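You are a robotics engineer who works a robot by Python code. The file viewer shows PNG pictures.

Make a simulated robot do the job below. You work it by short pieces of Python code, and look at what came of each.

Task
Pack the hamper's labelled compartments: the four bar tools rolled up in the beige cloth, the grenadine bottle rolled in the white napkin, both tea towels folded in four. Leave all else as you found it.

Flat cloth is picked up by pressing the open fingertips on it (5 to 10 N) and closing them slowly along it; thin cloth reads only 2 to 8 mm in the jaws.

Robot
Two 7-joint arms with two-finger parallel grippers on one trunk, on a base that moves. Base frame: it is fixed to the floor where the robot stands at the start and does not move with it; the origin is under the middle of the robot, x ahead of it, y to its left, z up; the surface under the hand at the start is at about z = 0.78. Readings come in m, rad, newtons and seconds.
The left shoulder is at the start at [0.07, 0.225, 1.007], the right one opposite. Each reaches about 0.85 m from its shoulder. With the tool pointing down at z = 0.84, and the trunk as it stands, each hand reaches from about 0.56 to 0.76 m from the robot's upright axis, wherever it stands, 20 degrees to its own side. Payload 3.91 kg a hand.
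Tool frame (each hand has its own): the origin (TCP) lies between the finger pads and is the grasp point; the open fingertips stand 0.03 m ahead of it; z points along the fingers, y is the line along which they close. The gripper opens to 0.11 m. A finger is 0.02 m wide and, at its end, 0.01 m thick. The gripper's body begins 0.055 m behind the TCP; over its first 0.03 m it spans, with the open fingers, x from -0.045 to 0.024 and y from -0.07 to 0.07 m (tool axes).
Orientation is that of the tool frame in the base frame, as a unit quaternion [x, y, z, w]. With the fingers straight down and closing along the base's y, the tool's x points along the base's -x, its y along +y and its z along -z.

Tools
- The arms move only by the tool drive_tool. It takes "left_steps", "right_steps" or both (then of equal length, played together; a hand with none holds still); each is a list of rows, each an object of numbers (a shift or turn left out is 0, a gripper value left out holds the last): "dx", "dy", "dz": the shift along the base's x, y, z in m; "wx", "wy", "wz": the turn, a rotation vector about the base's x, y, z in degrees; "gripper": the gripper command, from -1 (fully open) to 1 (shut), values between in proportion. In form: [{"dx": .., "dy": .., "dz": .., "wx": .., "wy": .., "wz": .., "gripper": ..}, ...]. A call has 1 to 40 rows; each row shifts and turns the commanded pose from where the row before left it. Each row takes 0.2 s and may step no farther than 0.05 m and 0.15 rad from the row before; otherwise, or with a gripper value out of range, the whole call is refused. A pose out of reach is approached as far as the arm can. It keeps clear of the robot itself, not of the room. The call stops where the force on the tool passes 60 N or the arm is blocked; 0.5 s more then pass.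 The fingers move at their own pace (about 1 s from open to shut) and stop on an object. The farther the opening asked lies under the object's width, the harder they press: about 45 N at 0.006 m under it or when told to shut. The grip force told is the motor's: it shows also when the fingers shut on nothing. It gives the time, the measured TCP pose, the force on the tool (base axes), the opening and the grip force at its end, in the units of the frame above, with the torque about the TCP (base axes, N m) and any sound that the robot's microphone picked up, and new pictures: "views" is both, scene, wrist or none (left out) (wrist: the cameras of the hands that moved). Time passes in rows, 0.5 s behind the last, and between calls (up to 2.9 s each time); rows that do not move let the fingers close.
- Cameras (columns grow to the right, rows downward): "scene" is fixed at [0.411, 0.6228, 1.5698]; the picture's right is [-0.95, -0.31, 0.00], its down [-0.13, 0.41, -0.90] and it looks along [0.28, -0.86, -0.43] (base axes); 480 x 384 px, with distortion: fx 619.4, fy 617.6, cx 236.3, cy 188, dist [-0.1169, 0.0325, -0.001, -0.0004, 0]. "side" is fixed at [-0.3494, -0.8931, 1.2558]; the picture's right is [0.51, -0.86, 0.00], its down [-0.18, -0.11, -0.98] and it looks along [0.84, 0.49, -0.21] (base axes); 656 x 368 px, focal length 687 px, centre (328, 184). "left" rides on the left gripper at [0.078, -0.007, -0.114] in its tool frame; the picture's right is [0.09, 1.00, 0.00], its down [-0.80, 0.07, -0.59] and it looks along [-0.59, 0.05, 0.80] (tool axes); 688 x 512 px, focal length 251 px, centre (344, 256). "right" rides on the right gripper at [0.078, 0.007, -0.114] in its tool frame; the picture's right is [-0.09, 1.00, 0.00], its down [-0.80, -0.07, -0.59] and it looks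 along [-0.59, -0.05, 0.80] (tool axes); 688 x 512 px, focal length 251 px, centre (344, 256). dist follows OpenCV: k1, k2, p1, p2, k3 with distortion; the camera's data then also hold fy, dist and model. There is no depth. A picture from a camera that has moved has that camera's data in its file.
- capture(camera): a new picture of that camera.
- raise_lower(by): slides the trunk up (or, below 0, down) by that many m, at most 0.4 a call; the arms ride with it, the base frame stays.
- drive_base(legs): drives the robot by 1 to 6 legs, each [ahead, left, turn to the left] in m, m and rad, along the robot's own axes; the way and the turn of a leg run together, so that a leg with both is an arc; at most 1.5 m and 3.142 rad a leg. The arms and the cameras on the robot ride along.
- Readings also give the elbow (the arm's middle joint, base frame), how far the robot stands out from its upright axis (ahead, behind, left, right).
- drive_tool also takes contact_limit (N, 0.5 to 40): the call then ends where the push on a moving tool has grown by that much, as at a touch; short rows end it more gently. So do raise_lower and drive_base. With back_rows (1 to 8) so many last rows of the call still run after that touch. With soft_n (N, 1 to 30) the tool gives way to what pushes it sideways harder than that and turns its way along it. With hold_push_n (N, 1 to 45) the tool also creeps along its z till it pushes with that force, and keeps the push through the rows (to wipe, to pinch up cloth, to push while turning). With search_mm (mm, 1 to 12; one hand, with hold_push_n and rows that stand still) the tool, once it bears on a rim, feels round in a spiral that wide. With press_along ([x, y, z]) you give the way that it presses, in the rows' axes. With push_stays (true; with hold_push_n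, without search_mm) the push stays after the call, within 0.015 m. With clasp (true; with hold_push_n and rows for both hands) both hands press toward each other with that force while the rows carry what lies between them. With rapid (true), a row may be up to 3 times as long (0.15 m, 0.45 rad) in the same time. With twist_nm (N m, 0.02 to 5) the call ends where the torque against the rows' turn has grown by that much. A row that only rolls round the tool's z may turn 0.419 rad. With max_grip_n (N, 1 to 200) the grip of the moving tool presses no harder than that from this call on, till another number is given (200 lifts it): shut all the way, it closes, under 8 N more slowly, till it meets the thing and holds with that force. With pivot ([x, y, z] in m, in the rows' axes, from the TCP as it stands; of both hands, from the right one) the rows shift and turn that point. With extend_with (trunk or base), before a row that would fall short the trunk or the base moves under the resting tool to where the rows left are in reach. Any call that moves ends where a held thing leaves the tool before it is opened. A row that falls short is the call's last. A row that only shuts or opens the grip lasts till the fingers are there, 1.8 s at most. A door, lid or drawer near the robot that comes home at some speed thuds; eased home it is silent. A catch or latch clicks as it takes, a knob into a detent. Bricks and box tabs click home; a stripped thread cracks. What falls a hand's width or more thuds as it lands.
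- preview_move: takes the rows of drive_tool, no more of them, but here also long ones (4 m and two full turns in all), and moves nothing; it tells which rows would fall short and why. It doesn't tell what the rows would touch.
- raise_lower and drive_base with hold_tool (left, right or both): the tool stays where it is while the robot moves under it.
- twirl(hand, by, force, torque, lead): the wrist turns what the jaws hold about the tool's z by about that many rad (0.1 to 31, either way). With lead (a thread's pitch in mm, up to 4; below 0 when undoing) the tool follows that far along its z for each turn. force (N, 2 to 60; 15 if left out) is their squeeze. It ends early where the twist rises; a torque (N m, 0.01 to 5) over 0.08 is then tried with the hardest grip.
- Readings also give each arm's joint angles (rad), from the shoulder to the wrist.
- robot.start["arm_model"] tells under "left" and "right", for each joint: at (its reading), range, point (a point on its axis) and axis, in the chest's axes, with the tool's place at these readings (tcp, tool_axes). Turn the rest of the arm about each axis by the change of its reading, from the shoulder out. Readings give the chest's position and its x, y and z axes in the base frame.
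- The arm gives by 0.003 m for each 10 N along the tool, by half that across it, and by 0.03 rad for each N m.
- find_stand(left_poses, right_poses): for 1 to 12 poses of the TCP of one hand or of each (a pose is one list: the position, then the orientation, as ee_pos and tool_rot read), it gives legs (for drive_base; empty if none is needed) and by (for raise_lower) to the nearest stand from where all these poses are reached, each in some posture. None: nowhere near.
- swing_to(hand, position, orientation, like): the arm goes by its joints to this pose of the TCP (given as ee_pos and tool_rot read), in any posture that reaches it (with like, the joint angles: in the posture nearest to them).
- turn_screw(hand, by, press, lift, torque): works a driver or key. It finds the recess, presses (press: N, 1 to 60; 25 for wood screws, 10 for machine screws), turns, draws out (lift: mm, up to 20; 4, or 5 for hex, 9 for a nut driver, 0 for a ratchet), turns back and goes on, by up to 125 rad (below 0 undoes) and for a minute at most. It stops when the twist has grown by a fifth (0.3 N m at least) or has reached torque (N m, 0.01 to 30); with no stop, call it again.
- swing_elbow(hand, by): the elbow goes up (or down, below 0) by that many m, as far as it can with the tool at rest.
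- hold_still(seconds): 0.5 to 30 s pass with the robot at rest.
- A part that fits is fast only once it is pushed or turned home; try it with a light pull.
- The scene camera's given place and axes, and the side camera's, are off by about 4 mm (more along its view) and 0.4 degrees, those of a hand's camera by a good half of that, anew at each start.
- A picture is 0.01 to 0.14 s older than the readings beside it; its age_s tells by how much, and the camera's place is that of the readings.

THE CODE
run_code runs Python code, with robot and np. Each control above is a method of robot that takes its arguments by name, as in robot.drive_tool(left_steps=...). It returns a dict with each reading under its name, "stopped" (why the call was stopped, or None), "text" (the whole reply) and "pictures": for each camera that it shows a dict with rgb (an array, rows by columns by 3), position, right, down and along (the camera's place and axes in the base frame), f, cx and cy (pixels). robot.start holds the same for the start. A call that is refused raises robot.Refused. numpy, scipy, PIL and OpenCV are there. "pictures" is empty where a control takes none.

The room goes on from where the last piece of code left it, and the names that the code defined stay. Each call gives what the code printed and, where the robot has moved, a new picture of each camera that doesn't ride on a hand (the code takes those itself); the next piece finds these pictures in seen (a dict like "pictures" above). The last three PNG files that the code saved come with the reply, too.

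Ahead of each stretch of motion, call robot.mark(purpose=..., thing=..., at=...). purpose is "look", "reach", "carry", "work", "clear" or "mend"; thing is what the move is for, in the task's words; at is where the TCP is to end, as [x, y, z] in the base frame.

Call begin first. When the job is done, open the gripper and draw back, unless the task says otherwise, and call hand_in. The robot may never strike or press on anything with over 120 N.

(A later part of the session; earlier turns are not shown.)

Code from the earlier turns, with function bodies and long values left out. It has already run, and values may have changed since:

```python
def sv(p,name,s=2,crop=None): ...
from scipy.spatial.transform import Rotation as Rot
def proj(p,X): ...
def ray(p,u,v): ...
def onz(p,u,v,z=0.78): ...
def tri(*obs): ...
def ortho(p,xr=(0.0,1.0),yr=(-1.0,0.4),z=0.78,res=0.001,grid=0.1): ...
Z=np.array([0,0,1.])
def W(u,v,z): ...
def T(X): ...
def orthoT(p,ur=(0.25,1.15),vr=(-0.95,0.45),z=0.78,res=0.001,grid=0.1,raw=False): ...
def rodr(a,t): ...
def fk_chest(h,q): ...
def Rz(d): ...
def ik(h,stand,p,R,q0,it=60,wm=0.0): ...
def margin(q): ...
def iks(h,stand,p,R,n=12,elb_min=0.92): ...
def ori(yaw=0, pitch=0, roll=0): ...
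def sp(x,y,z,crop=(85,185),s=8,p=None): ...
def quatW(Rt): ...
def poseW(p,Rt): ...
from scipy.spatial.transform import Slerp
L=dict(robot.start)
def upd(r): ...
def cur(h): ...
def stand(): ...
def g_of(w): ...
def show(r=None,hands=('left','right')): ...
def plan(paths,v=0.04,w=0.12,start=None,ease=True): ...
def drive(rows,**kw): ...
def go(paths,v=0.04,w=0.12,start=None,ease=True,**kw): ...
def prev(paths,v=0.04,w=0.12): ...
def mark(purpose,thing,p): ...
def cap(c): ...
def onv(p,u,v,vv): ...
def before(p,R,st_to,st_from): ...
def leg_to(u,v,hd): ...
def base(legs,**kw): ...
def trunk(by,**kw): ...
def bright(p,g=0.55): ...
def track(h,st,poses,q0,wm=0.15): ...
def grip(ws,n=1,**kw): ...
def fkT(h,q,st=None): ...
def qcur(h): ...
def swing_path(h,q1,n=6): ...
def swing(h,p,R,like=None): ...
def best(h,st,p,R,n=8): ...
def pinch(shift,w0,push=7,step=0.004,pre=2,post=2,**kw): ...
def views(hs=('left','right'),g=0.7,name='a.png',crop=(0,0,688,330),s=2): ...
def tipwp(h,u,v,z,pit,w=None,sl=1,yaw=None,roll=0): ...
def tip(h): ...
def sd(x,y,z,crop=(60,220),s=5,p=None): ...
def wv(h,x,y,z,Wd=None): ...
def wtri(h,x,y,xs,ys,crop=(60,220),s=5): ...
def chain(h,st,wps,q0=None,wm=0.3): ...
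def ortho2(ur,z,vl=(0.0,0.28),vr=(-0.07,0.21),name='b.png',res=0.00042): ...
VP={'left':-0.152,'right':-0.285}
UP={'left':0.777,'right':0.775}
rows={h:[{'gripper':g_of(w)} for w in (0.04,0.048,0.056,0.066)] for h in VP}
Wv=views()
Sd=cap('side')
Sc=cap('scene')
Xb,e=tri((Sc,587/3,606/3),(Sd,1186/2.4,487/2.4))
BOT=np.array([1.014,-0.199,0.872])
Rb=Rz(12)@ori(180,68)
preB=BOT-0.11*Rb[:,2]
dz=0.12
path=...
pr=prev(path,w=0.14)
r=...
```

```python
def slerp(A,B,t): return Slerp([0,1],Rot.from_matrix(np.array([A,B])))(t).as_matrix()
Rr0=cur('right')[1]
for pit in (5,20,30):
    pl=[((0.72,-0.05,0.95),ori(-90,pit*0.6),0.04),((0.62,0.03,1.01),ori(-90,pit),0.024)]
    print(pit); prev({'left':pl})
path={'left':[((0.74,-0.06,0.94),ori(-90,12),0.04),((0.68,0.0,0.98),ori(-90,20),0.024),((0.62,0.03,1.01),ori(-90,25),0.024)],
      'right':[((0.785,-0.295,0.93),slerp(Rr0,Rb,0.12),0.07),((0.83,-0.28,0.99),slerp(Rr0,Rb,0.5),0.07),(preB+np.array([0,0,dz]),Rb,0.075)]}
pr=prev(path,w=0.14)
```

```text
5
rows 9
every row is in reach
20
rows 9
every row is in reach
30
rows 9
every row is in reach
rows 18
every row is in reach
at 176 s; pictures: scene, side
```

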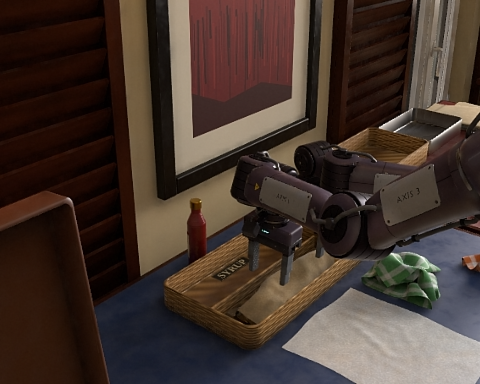

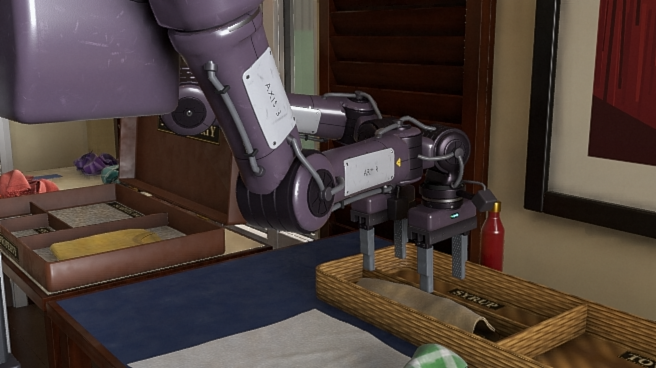

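```python
mark('reach','grenadine bottle',BOT-0.018*Rb[:,2])
r=go(path,w=0.14)
Ra=cap('right'); La=cap('left')
pe=T(L['right_elbow']); le=T(L['left_elbow'])
if not r['stopped'] and min(pe[2],le[2])>1.03:
    r=trunk(-dz)
Rb1=cap('right'); sv(bright(Rb1,0.7),'a.png',2); sv(bright(cap('scene'),0.7),'b.png',7,(190,220,380,360))
```

```text
left p [0.619 0.03  1.01 ] z [ 0.418 -0.003 -0.908] y [ 0.908 -0.005  0.418] F [ 0.6 -1.  -1.4] w 0.0255 g 0.1 q [-0.26 -0.11  0.12  2.27 -0.78 -1.58 -0.97] elb [0.217 0.026 1.056]
right p [ 0.915 -0.221  1.033] z [ 0.905  0.193 -0.379] y [ 0.207 -0.978 -0.005] F [-4.3  1.7 -0.4] w 0.0752 g 0.1 q [ 0.6   0.33 -0.87  1.36  0.15 -0.59 -2.43] elb [ 0.451 -0.474  1.119]
stand [ 0.209 -0.169  0.233  1.35 ] t 182.0
  >> left joints allow a turn about the tool's z of: [0.698, -5.236] | right joints allow a turn about the tool's z of: [1.571, -2.269]
left p [0.62 0.03 0.89] z [ 0.418 -0.003 -0.908] y [ 0.908 -0.005  0.418] F [-2.1  1.1 -1.2] w 0.0255 g 0.0 q [-0.26 -0.09  0.1   2.27 -0.73 -1.57 -0.99] elb [0.217 0.03  0.937]
right p [ 0.914 -0.222  0.914] z [ 0.905  0.193 -0.379] y [ 0.207 -0.978 -0.005] F [-4.4  0.9  0. ] w 0.0752 g 0.0 q [ 0.6   0.33 -0.87  1.36  0.15 -0.59 -2.43] elb [ 0.451 -0.474  1.   ]
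stand [ 0.209 -0.169  0.233  1.231] t 184.0
at 184 s; pictures: scene, side, a.png, b.png
```

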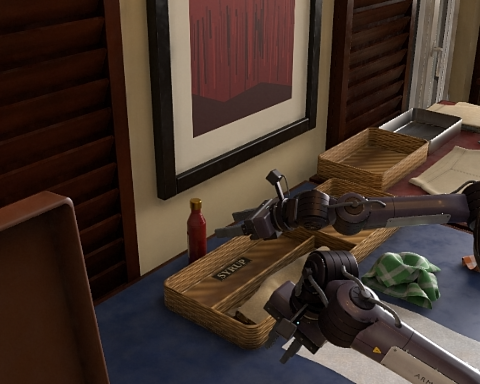

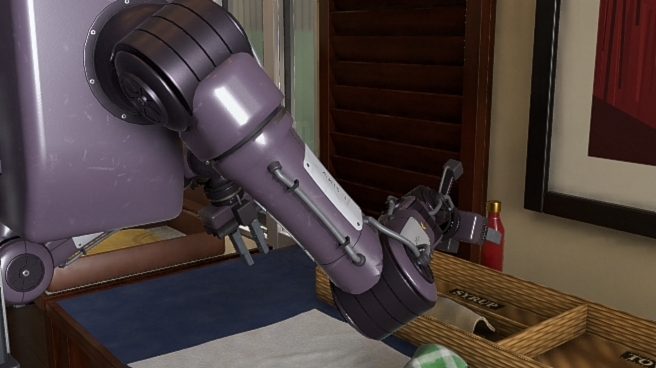

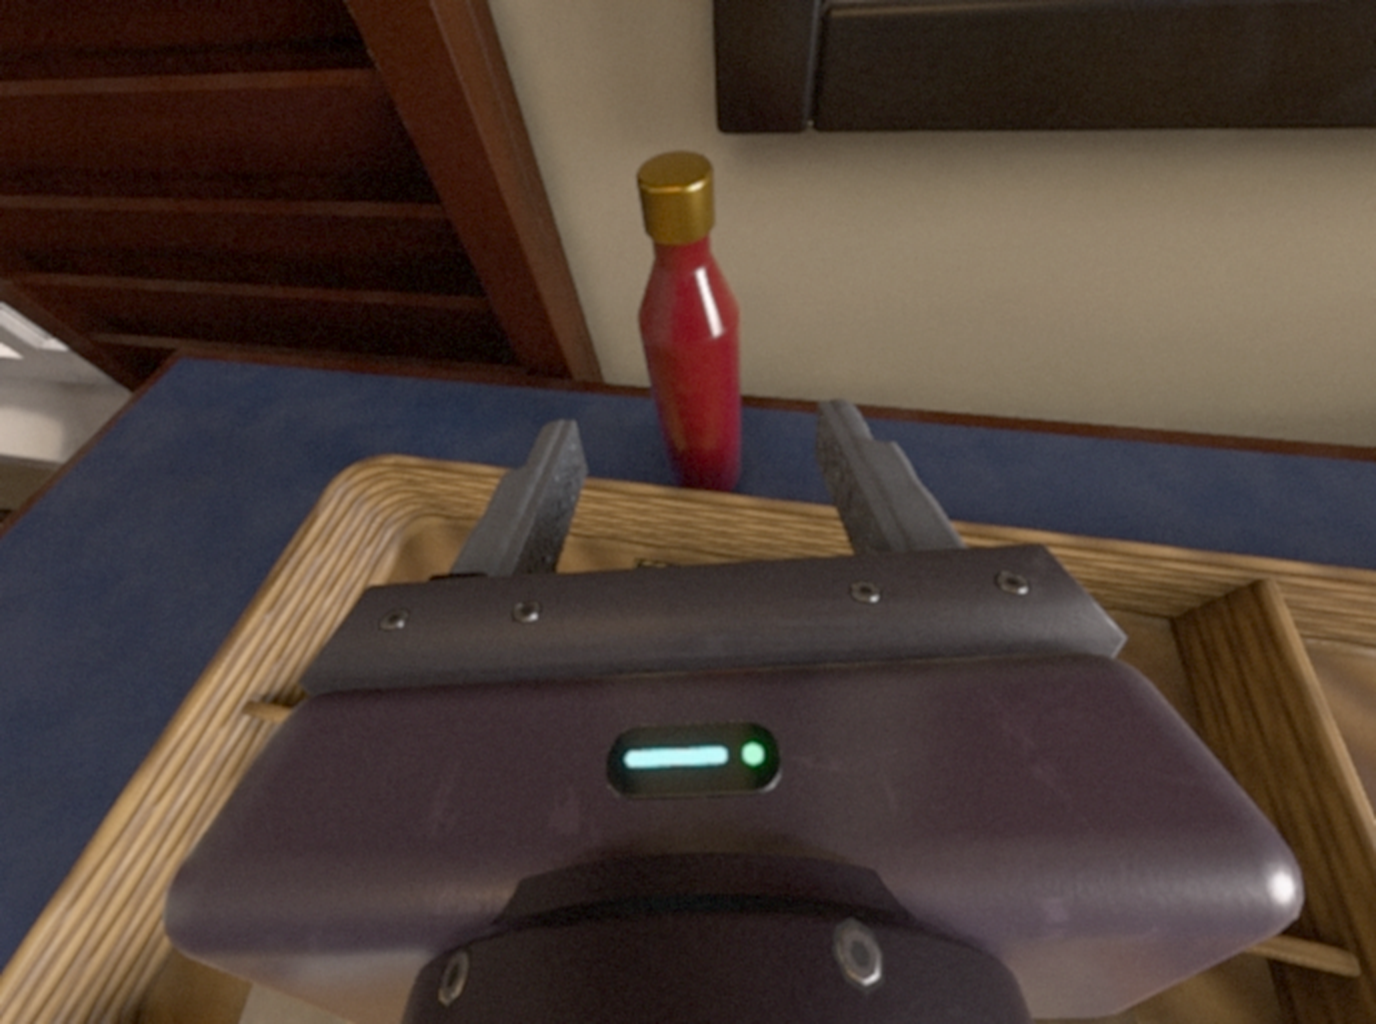

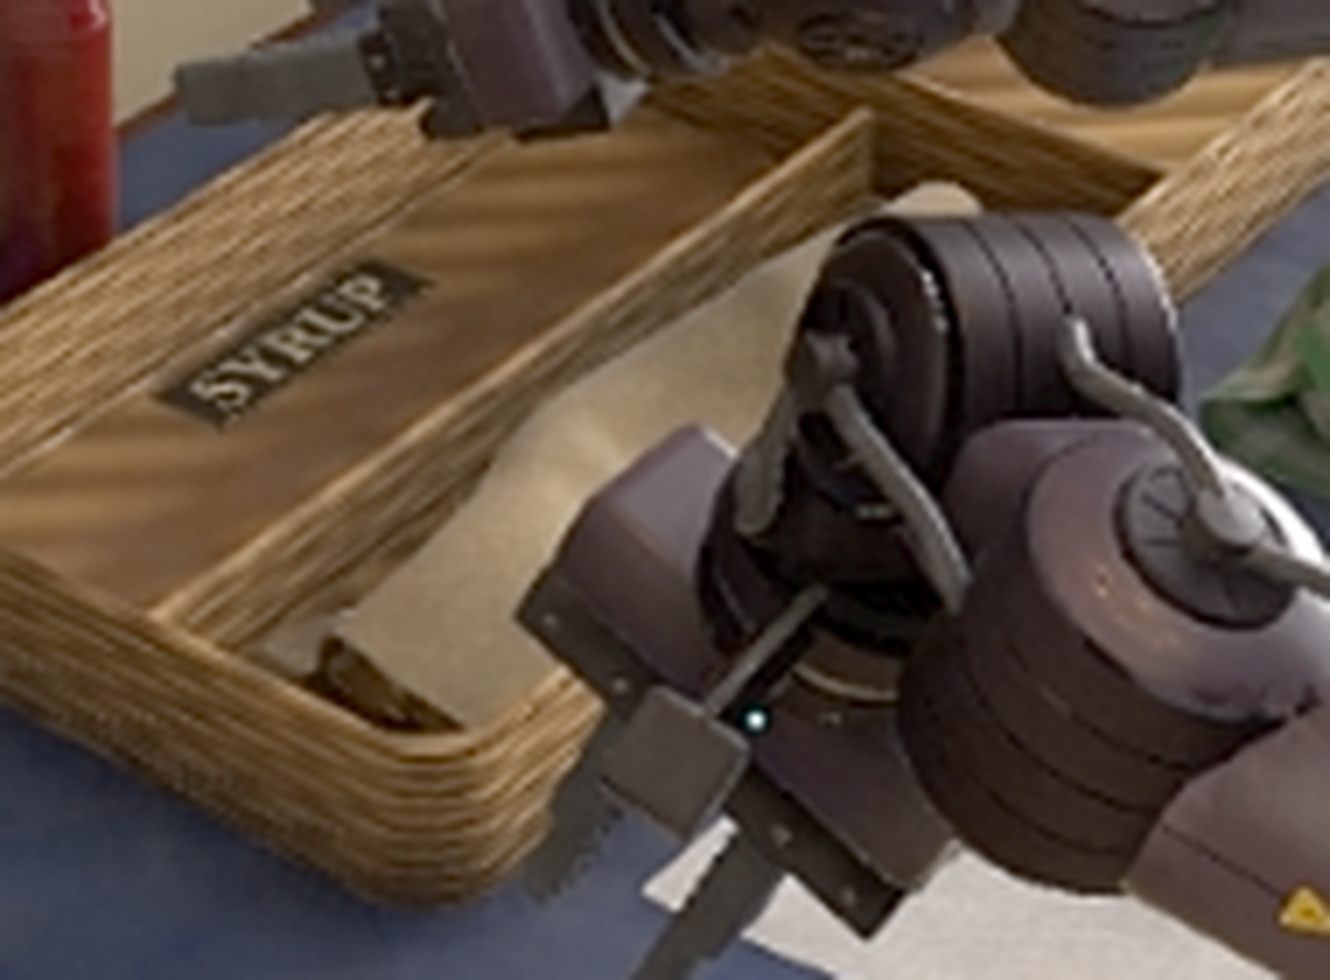

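```python
X,e=tri((Rb1,676/2,172/2),(Sc,587/3,602/3),(Sd,1186/2.4,485/2.4)); Xc=T(X); print(Xc,e)
a=T(ray(Rb1,641/2,320/2)); b=T(ray(Rb1,740/2,315/2)); o=T(Rb1['position']); m=(a+b)/np.linalg.norm(a+b); t=(Xc[0]-o[0])/m[0]; print('shoulder',o+t*m,'dia',t*np.arccos(a@b))
BOT=np.array([Xc[0],(o+t*m)[1],0.876]); tp=BOT-0.018*Rb[:,2]; print(BOT)
pr=prev({'right':[(tp,Rb,0.066)]},v=0.02)
if 'every row' in pr['text']:
    r=go({'right':[(tp,Rb,0.066)]},v=0.02)
    Rb2=cap('right'); sv(bright(Rb2,0.7),'a.png',2); sv(bright(cap('scene'),0.7),'b.png',7,(150,160,340,300))
```

```text
[ 1.017 -0.197  0.948] [0.0051620981552403114, 0.00263105723596985, 0.004939102726019317]
shoulder [ 1.017 -0.203  0.892] dia 0.04149673002386747
[ 1.017 -0.203  0.876]
rows 7
every row is in reach
right p [ 1.    -0.205  0.882] z [ 0.906  0.192 -0.377] y [ 0.208 -0.978  0.003] F [-5.5  1.1 -0.8] w 0.0665 g 0.1 q [ 0.85  0.07 -0.9   0.73  0.11 -0.32 -2.4 ] elb [ 0.51  -0.395  1.041]
stand [ 0.209 -0.168  0.233  1.231] t 185.9
  >> right joints allow a turn about the tool's z of: [1.745, -2.269]
at 186 s; pictures: scene, side, a.png, b.png
```

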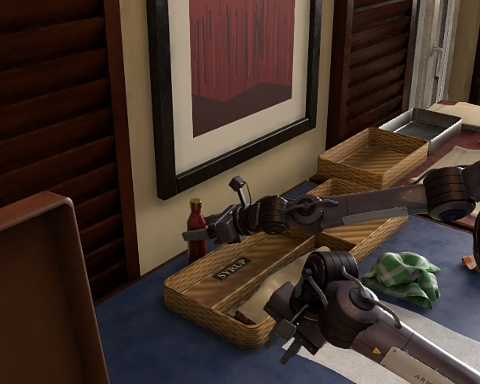

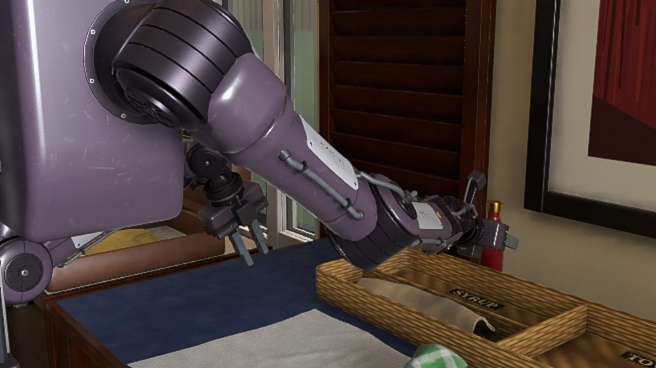

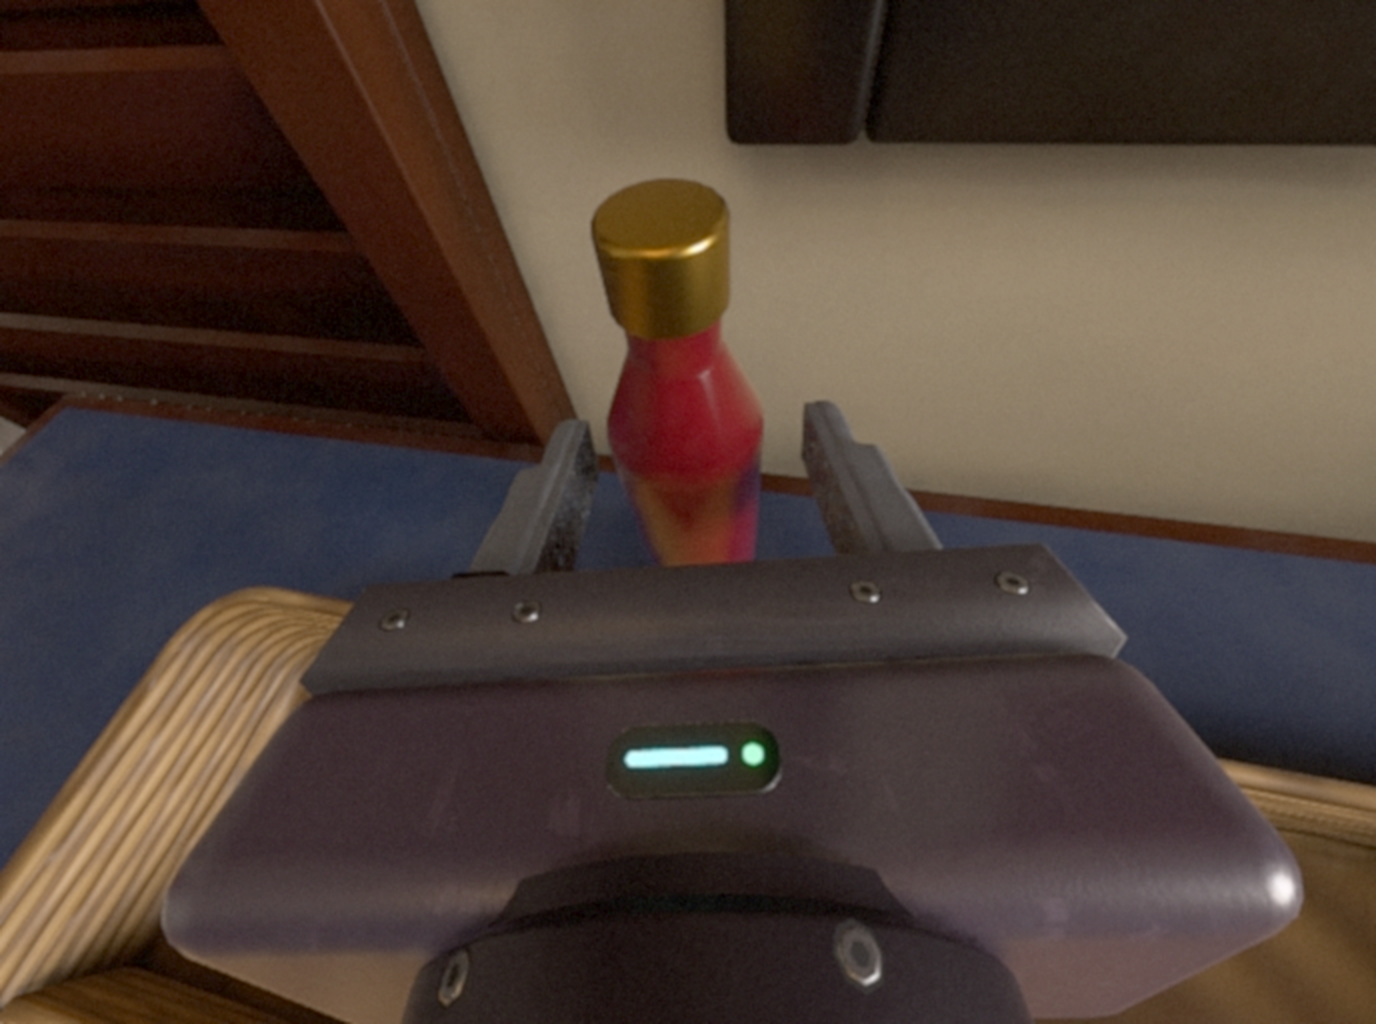

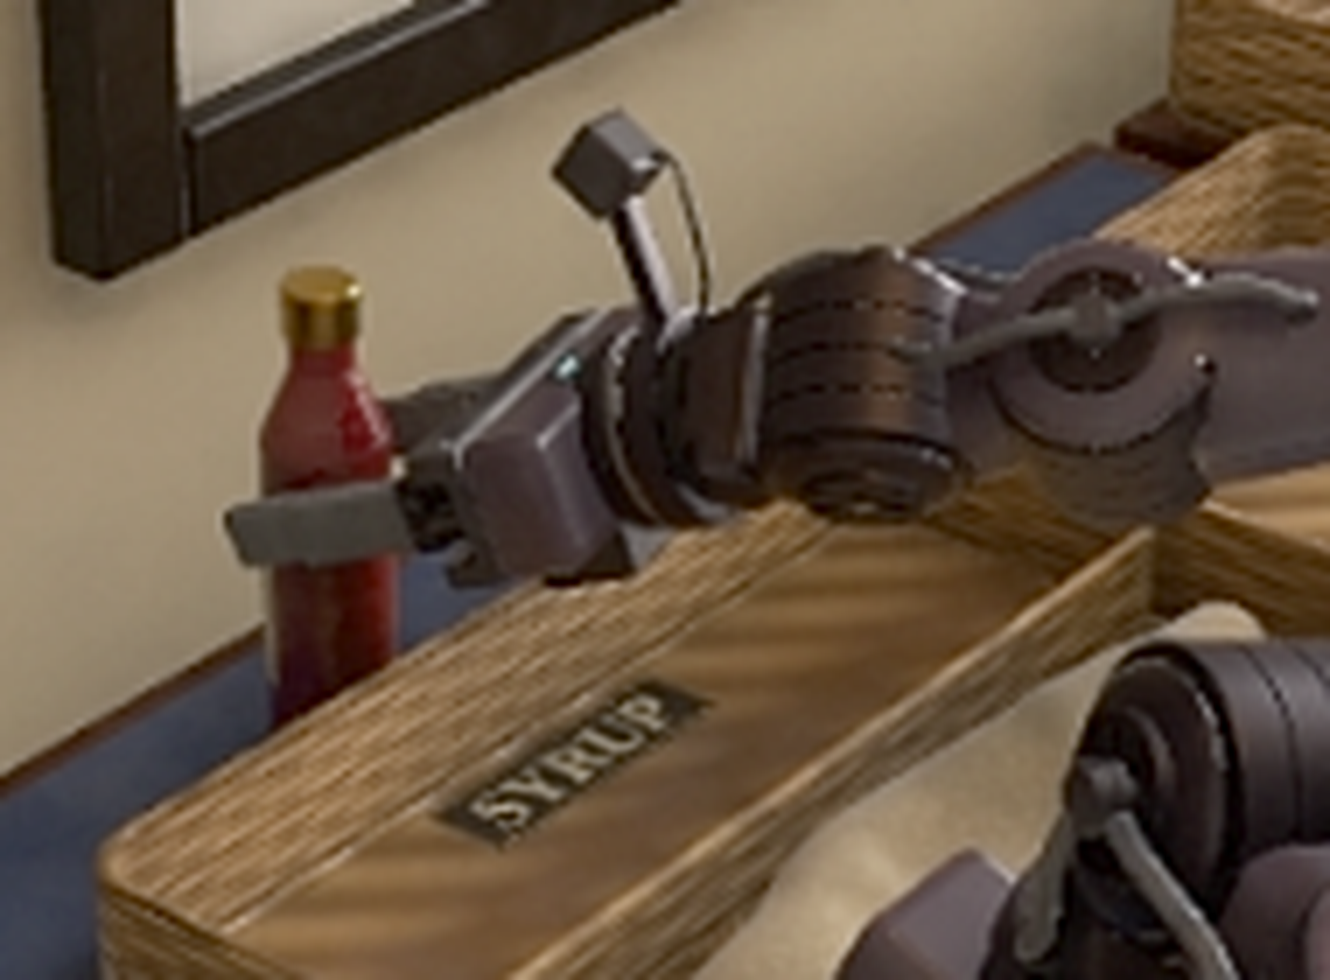

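```python
X,e=tri((Rb1,676/2,172/2),(Rb2,661/2,216/2)); Xc=T(X); print(Xc,e)
p,R=cur('right'); ax=np.array([Xc[0],Xc[1],0.876]); print('axis in tool',R.T@(ax-p))
off=R.T@(ax-p); tp=p+R[:,1]*off[1]+R[:,2]*np.clip(off[2]-0.019,-0.006,0.006)
r=go({'right':[(tp,None,0.052)]},v=0.004,ease=False)
r=grip({'right':0.0},n=2,max_grip_n=30)
Rb3=cap('right'); sv(bright(Rb3,0.7),'a.png',2)
```

```text
[ 1.024 -0.2    0.944] [0.0002053584180281521, 0.00020535841802820187]
axis in tool [0.004 0.001 0.025]
right p [ 1.006 -0.204  0.88 ] z [ 0.907  0.194 -0.374] y [ 0.209 -0.978 -0.002] F [-4.   1.9 -1. ] w 0.0546 g 0.1 q [ 0.87  0.04 -0.9   0.66  0.1  -0.28 -2.39] elb [ 0.515 -0.387  1.047]
stand [ 0.21  -0.168  0.233  1.231] t 187.2
  >> right joints allow a turn about the tool's z of: [1.92, -2.269]
right p [ 1.006 -0.204  0.88 ] z [ 0.906  0.199 -0.375] y [ 0.213 -0.977 -0.004] F [-3.9  2.1  0.1] w 0.0437 g 27.1 q [ 0.87  0.04 -0.9   0.65  0.1  -0.28 -2.39] elb [ 0.515 -0.387  1.047]
stand [ 0.21  -0.168  0.233  1.231] t 188.5
  >> right joints allow a turn about the tool's z of: [1.92, -2.269]
at 188 s; pictures: scene, side, a.png
```

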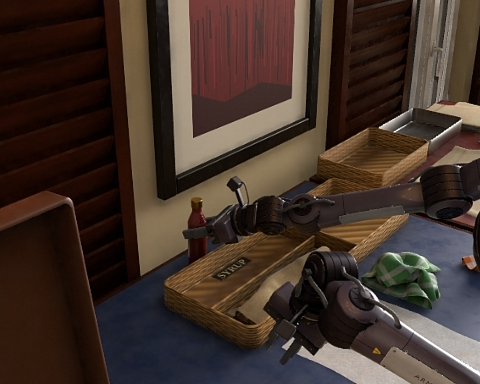

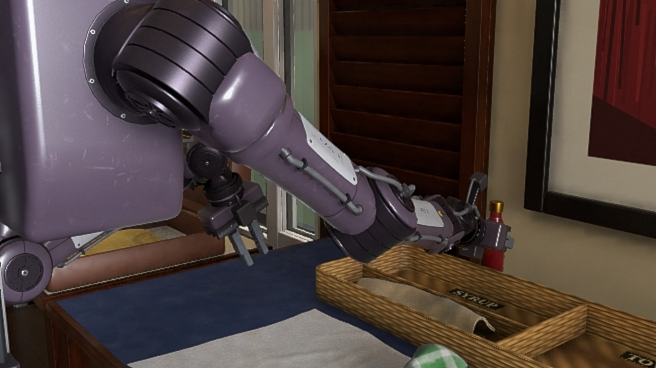

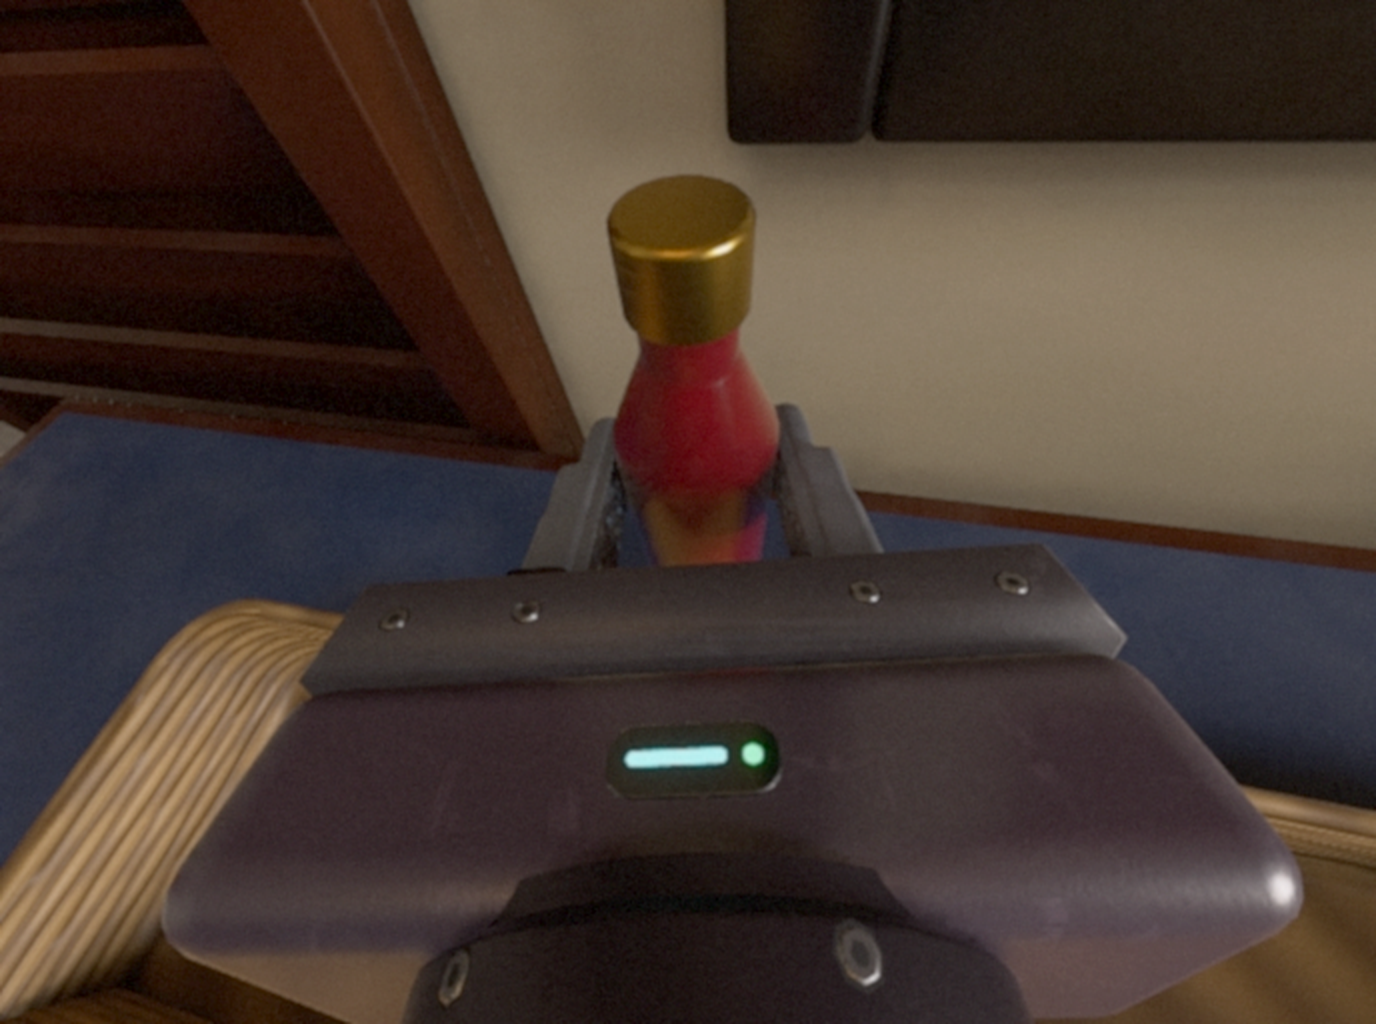

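```python
p,R=cur('right'); a_t=R.T@(np.array([1.0235,-0.2005,0.863])-p); a_t[1]=0; d_t=R.T@Z; print(a_t,d_t)   # bottle's middle and its axis, tool frame
rl=np.degrees(np.arcsin(-d_t[2])); Rl=ori(90,0,rl); print(rl,Rl@d_t)
cB=np.array([0.568,-0.198,0.8032]); tpL=cB-Rl@a_t
mark('carry','grenadine bottle',tpL)
r=trunk(0.125)
r=base([leg_to(0.10,-0.195,0)])
p,R=cur('right')
path={'right':[((0.75,-0.235,0.985),slerp(R,Rl,0.45)),((0.62,-0.22,0.92),slerp(R,Rl,0.88)),(tpL+np.array([0,0,0.04]),Rl)]}
pr=prev({'right':path['right']+[(tpL,Rl)]},w=0.13)
if 'every row' in pr['text'] and L['right_gripper_width']>0.04:
    r=go(path,w=0.13)
Wv=views(); Sd=cap('side'); Sc=cap('scene'); orthoT(Sc,(0.30,0.76),(-0.42,0.0),z=0.781,res=0.0005,grid=0.02).save('b.png')
```

```text
[-0.009  0.     0.022] [ 0.927 -0.004 -0.375]
21.99827519523034 [ 0.004 -1.     0.   ]
left p [0.62  0.03  1.014] z [ 0.417 -0.002 -0.909] y [ 0.909 -0.006  0.417] F [-2.4 -0.7 -0.6] w 0.0255 g 0.1 q [-0.26 -0.1   0.11  2.27 -0.74 -1.57 -0.98] elb [0.216 0.031 1.063]
right p [ 1.007 -0.204  1.003] z [ 0.905  0.197 -0.377] y [ 0.211 -0.977 -0.002] F [-3.   1.2 -3.7] w 0.0437 g 27.2 q [ 0.86  0.04 -0.87  0.66  0.1  -0.28 -2.41] elb [ 0.513 -0.386  1.171]
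stand [ 0.211 -0.168  0.233  1.356] t 190.5
left p [0.523 0.001 1.015] z [ 0.421 -0.004 -0.907] y [ 0.907 -0.01   0.421] F [-2.2 -1.1 -1.6] w 0.0255 g 0.0 q [-0.26 -0.08  0.1   2.27 -0.74 -1.57 -0.97] elb [0.119 0.006 1.062]
right p [ 0.908 -0.236  1.004] z [ 0.906  0.193 -0.376] y [ 0.207 -0.978 -0.003] F [-4.3  1.2 -3.9] w 0.0437 g 26.6 q [ 0.86  0.04 -0.87  0.66  0.1  -0.28 -2.41] elb [ 0.415 -0.414  1.171]
stand [ 0.112 -0.195  0.061  1.356] t 192.3
[0.0354, -0.2221, -0.348] [0.84, 0.26, 0.3, 0.3]
rows 21
every row is in reach
right p [ 0.568 -0.215  0.861] z [ 0.001  0.371 -0.929] y [-1.     0.003 -0.   ] F [-0.8 -0.1 -2.8] w 0.0437 g 27.1 q [ 0.62  0.37 -0.95  1.31 -1.17 -0.52  0.42] elb [ 0.355 -0.513  1.131]
stand [ 0.112 -0.195  0.061  1.356] t 198.2
  >> right joints allow a turn about the tool's z of: [3.316, -4.363]
at 198 s; pictures: scene, side, a.png, b.png
```

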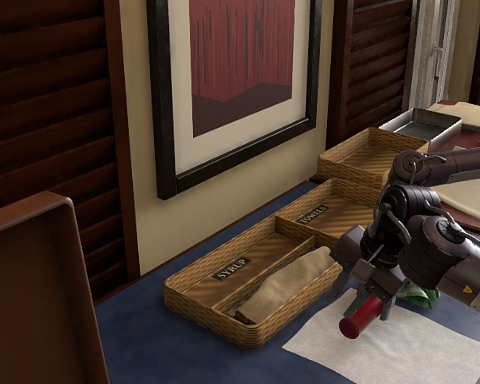

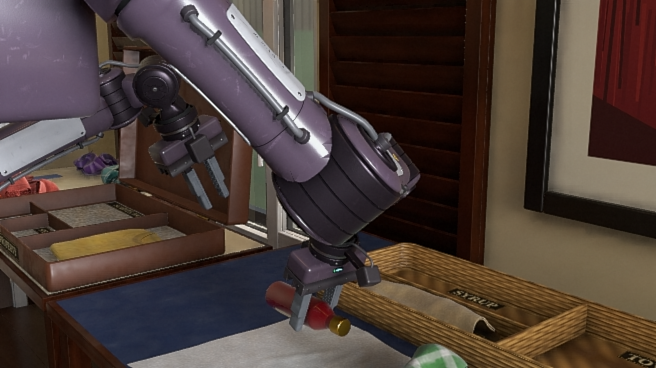

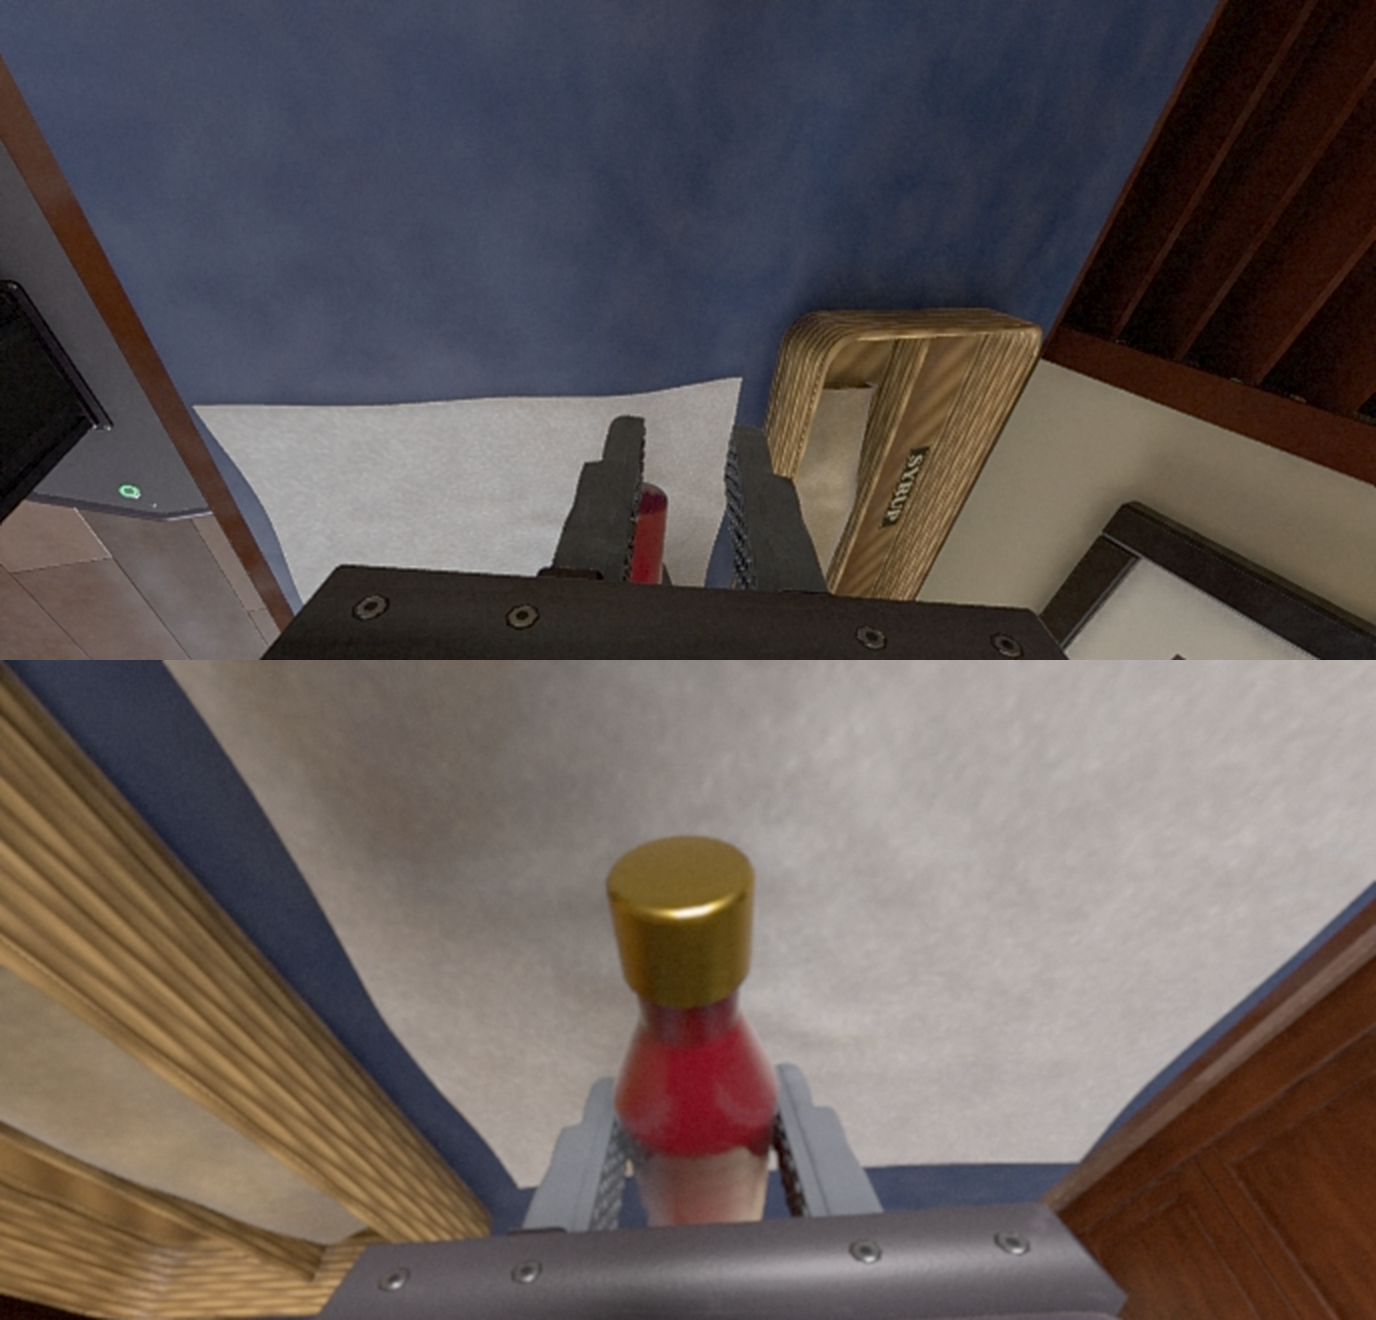

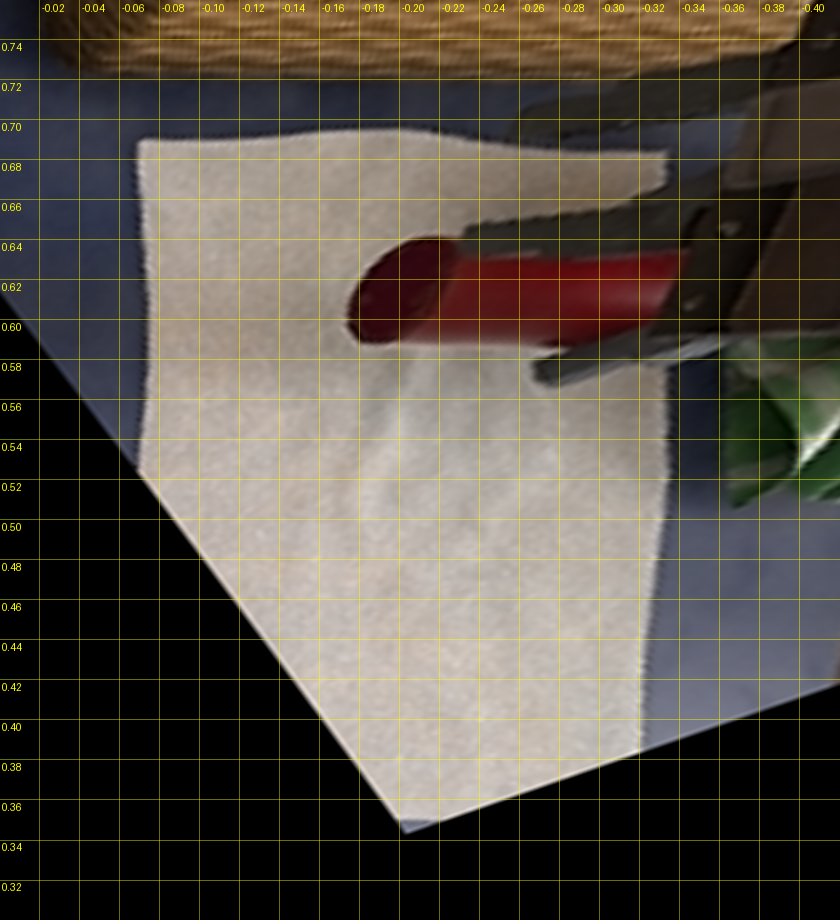

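```python
Rl=Rz(-2)@ori(90,0,rl); cB=np.array([0.571,-0.199,0.8005]); tpL=cB-Rl@a_t
r=go({'right':[(tpL,Rl)]},v=0.008,contact_limit=6)
p,R=cur('right'); print('bottle centre',p+R@a_t)
mark('clear','grenadine bottle',(0.66,-0.265,0.85))
r=drive({'right':[{'gripper':g_of(0.049)},{'gripper':g_of(0.058)}]}); p,R=cur('right')
V2={'left':-0.135,'right':-0.265}; YAW={'left':-92,'right':88}
path={'right':[(p-0.045*R[:,2],R,None,1.3),((0.62,-0.26,0.885),ori(88,0,8),0.04),tipwp('right',0.665,V2['right'],0.812,0,0.024)],
      'left':[((0.56,-0.03,0.98),ori(-91,15),0.024),((0.63,-0.10,0.91),ori(-92,4)),tipwp('left',0.668,V2['left'],0.812,0,0.024)]}
mark('reach','white napkin',path['right'][-1][0])
pr=prev(path,v=0.03)
if 'every row' in pr['text']: r=go(path,v=0.03)
Wv=views(); Sd=cap('side'); Sc=cap('scene'); ortho2((0.52,0.74),0.781,vl=(-0.28,-0.04),vr=(-0.37,-0.13))
```

```text
right p [ 0.571 -0.215  0.818] z [ 0.012  0.376 -0.926] y [-1.     0.027 -0.002] F [-1.8 -0.2 -2.6] w 0.0437 g 26.9 q [ 0.6   0.34 -0.99  1.17 -1.04 -0.49  0.31] elb [ 0.351 -0.502  1.124]
stand [ 0.113 -0.195  0.061  1.356] t 200.5
  >> right joints allow a turn about the tool's z of: [3.316, -4.363]
bottle centre [ 0.571 -0.199  0.801]
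rows 11
every row is in reach
right p [ 0.666 -0.265  0.842] z [-0.003  0.002 -1.   ] y [-1.     0.031  0.003] F [-0.6  1.1  0.5] w 0.0255 g 0.0 q [ 0.95  0.07 -1.1   0.61 -1.2  -0.65  0.29] elb [ 0.428 -0.423  1.189]
left p [ 0.668 -0.135  0.841] z [ 0.003 -0.002 -1.   ] y [ 0.999 -0.035  0.003] F [1.  1.7 0. ] w 0.0255 g 0.0 q [ 0.52 -0.09 -0.31  0.9  -0.46 -1.4  -0.84] elb [ 0.343 -0.003  1.107]
stand [ 0.114 -0.195  0.061  1.356] t 204.3
  >> left joints allow a turn about the tool's z of: [4.189, -1.222] | right joints allow a turn about the tool's z of: [4.363, -4.189]
at 204 s; pictures: scene, side, a.png, b.png
```

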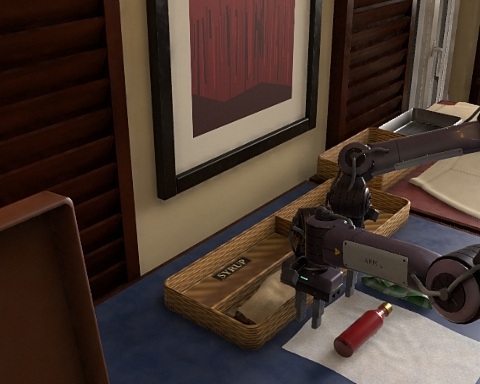

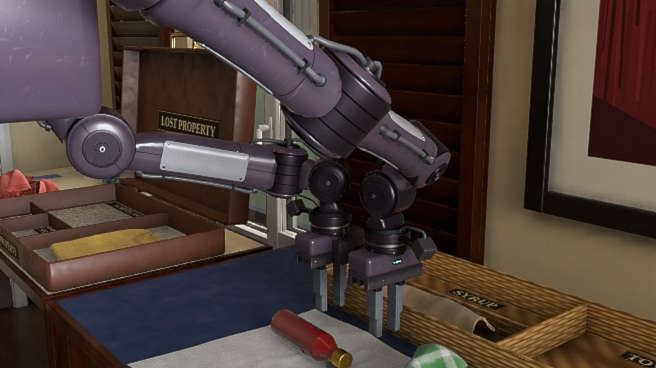

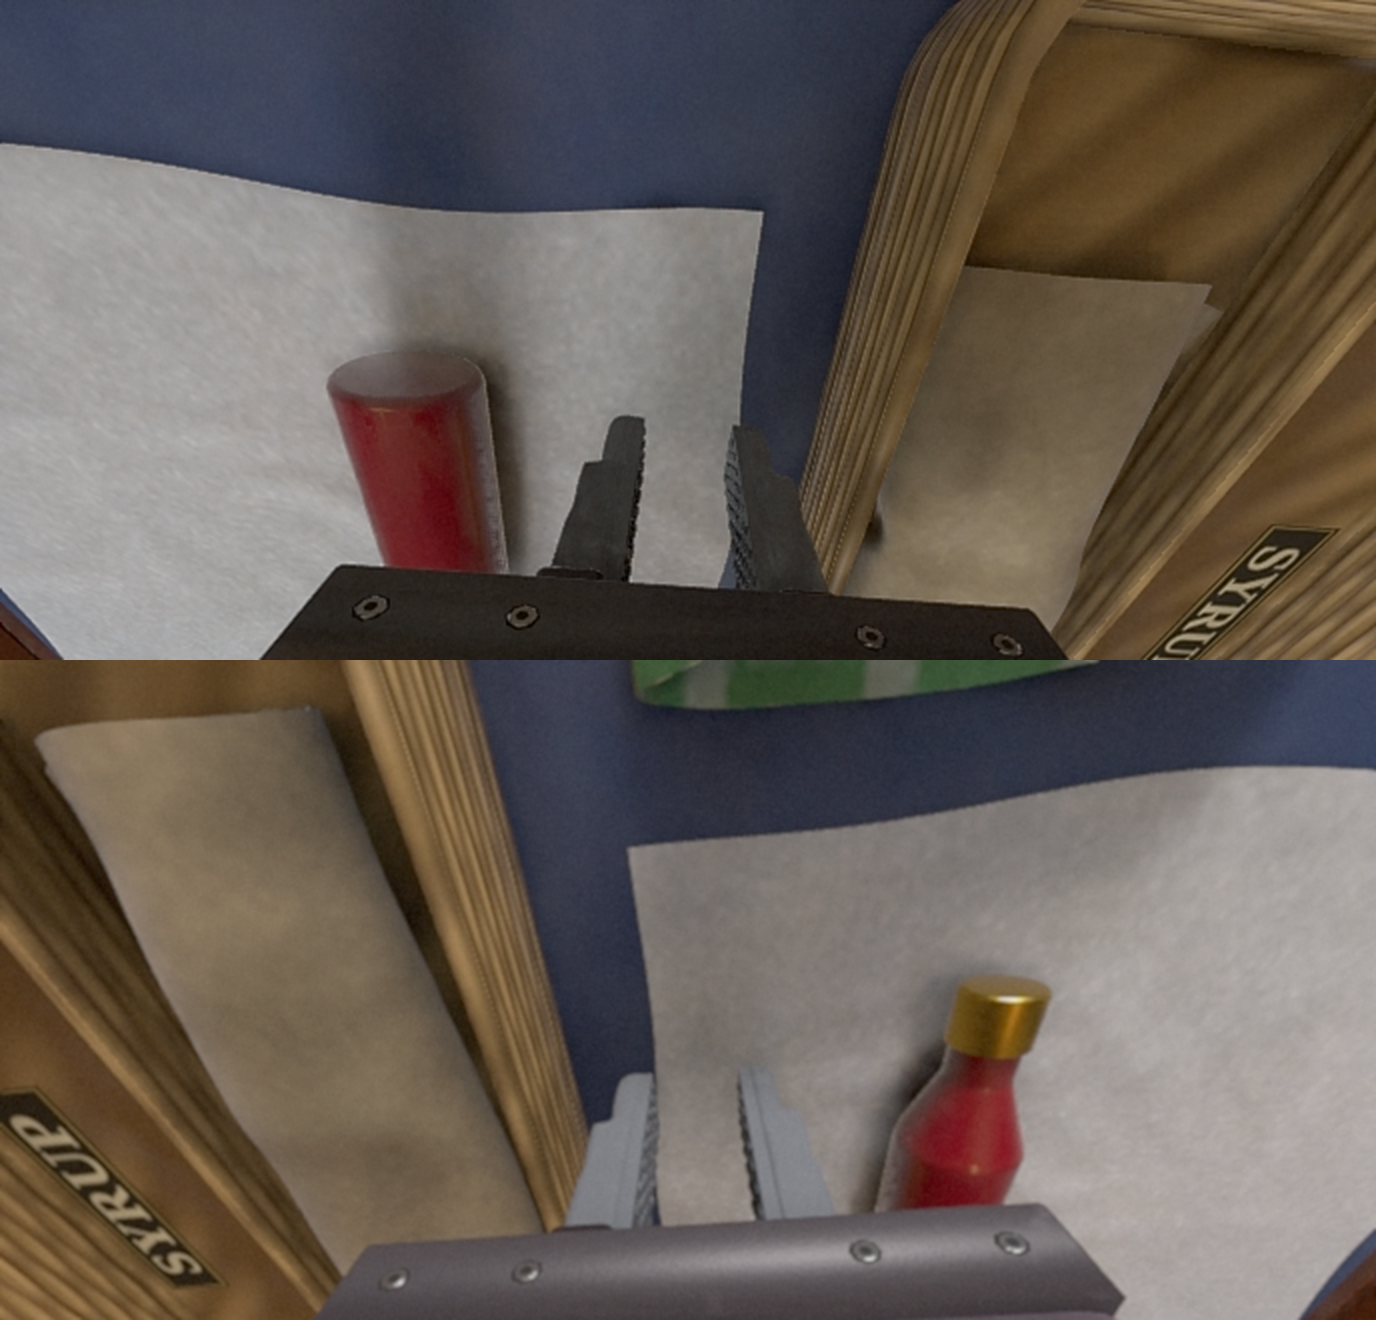

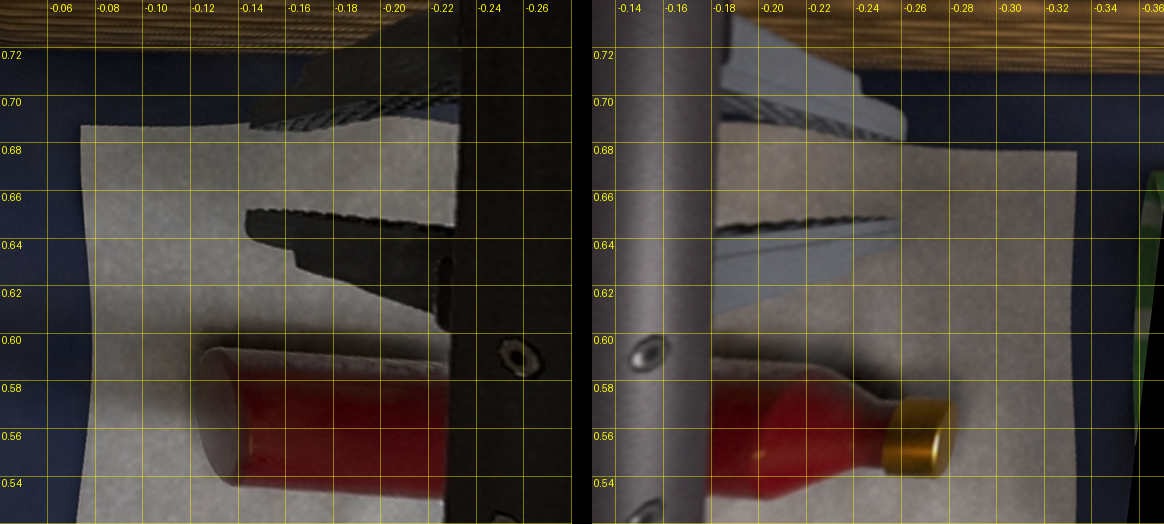

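```python
print('base',wv('left',407,378,0.803),'cap',wv('right',1003,991,0.803),wtri('right',1003,991,345,359,crop=(0,0),s=1))
r=go({'left':[tipwp('left',0.6705,V2['left'],0.7835,0)],'right':[tipwp('right',0.662,V2['right'],0.7835,0)]},v=0.012)
mark('work','white napkin',(0.652,-0.265,0.812))
r=pinch({'left':(-0.009,0,0),'right':(-0.009,0,0)},0.025,max_grip_n=15)
CB={'left':0.5735,'right':0.568}
if min(L['left_gripper_width'],L['right_gripper_width'])>0.0012:
    seq=[(0.078,0.808,4),(0.058,0.834,10),(0.022,0.849,20),(-0.005,0.841,32),(-0.020,0.826,45)]
    path={h:[tipwp(h,CB[h]+du,V2[h],z,p) for du,z,p in seq] for h in V2}
    mark('work','white napkin',path['right'][-1][0])
    pr=prev(path,v=0.014)
    if 'every row' in pr['text']: r=go(path,v=0.014)
Wv=views(); Sd=cap('side'); Sc=cap('scene'); sv(bright(Sd,0.9),'b.png',7,(220,260,420,368)); sv(bright(Sc,0.9),'c.png',7,(280,260,480,384))
```

```text
base [ 0.579 -0.123  0.803] cap [ 0.569 -0.286  0.803] (array([ 0.568, -0.284,  0.804]), 0.0024)
left p [ 0.67  -0.136  0.814] z [-0.003 -0.    -1.   ] y [ 0.999 -0.035 -0.003] F [ 0.9  0.3 -0.9] w 0.0255 g 0.2 q [ 0.57 -0.09 -0.35  0.76 -0.42 -1.3  -0.86] elb [ 0.354 -0.004  1.116]
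right p [ 0.661 -0.266  0.813] z [-0.002  0.004 -1.   ] y [-1.     0.031  0.002] F [-1.2  0.3  0. ] w 0.0255 g 0.0 q [ 0.92  0.03 -1.12  0.51 -1.1  -0.62  0.21] elb [ 0.424 -0.411  1.183]
stand [ 0.115 -0.196  0.061  1.356] t 206.3
  >> left joints allow a turn about the tool's z of: [3.142, -1.047] | right joints allow a turn about the tool's z of: [4.363, -4.189]
left p [ 0.662 -0.136  0.812] z [ 0.004 -0.001 -1.   ] y [ 0.999 -0.038  0.004] F [2.6 1.7 8.2] w 0.0 g 33.3 q [ 0.54 -0.08 -0.36  0.8  -0.43 -1.3  -0.85] elb [ 0.346 -0.002  1.11 ]
right p [ 0.652 -0.264  0.811] z [ 0.005  0.004 -1.   ] y [-0.999  0.034 -0.005] F [-1.2  0.9  7.7] w 0.0018 g 24.6 q [ 0.9   0.06 -1.13  0.58 -1.1  -0.63  0.24] elb [ 0.419 -0.42   1.176]
stand [ 0.113 -0.196  0.061  1.357] t 208.6
  >> left joints allow a turn about the tool's z of: [4.014, -1.047] | right joints allow a turn about the tool's z of: [4.363, -4.189]
at 209 s; pictures: scene, side, a.png, b.png, c.png
```

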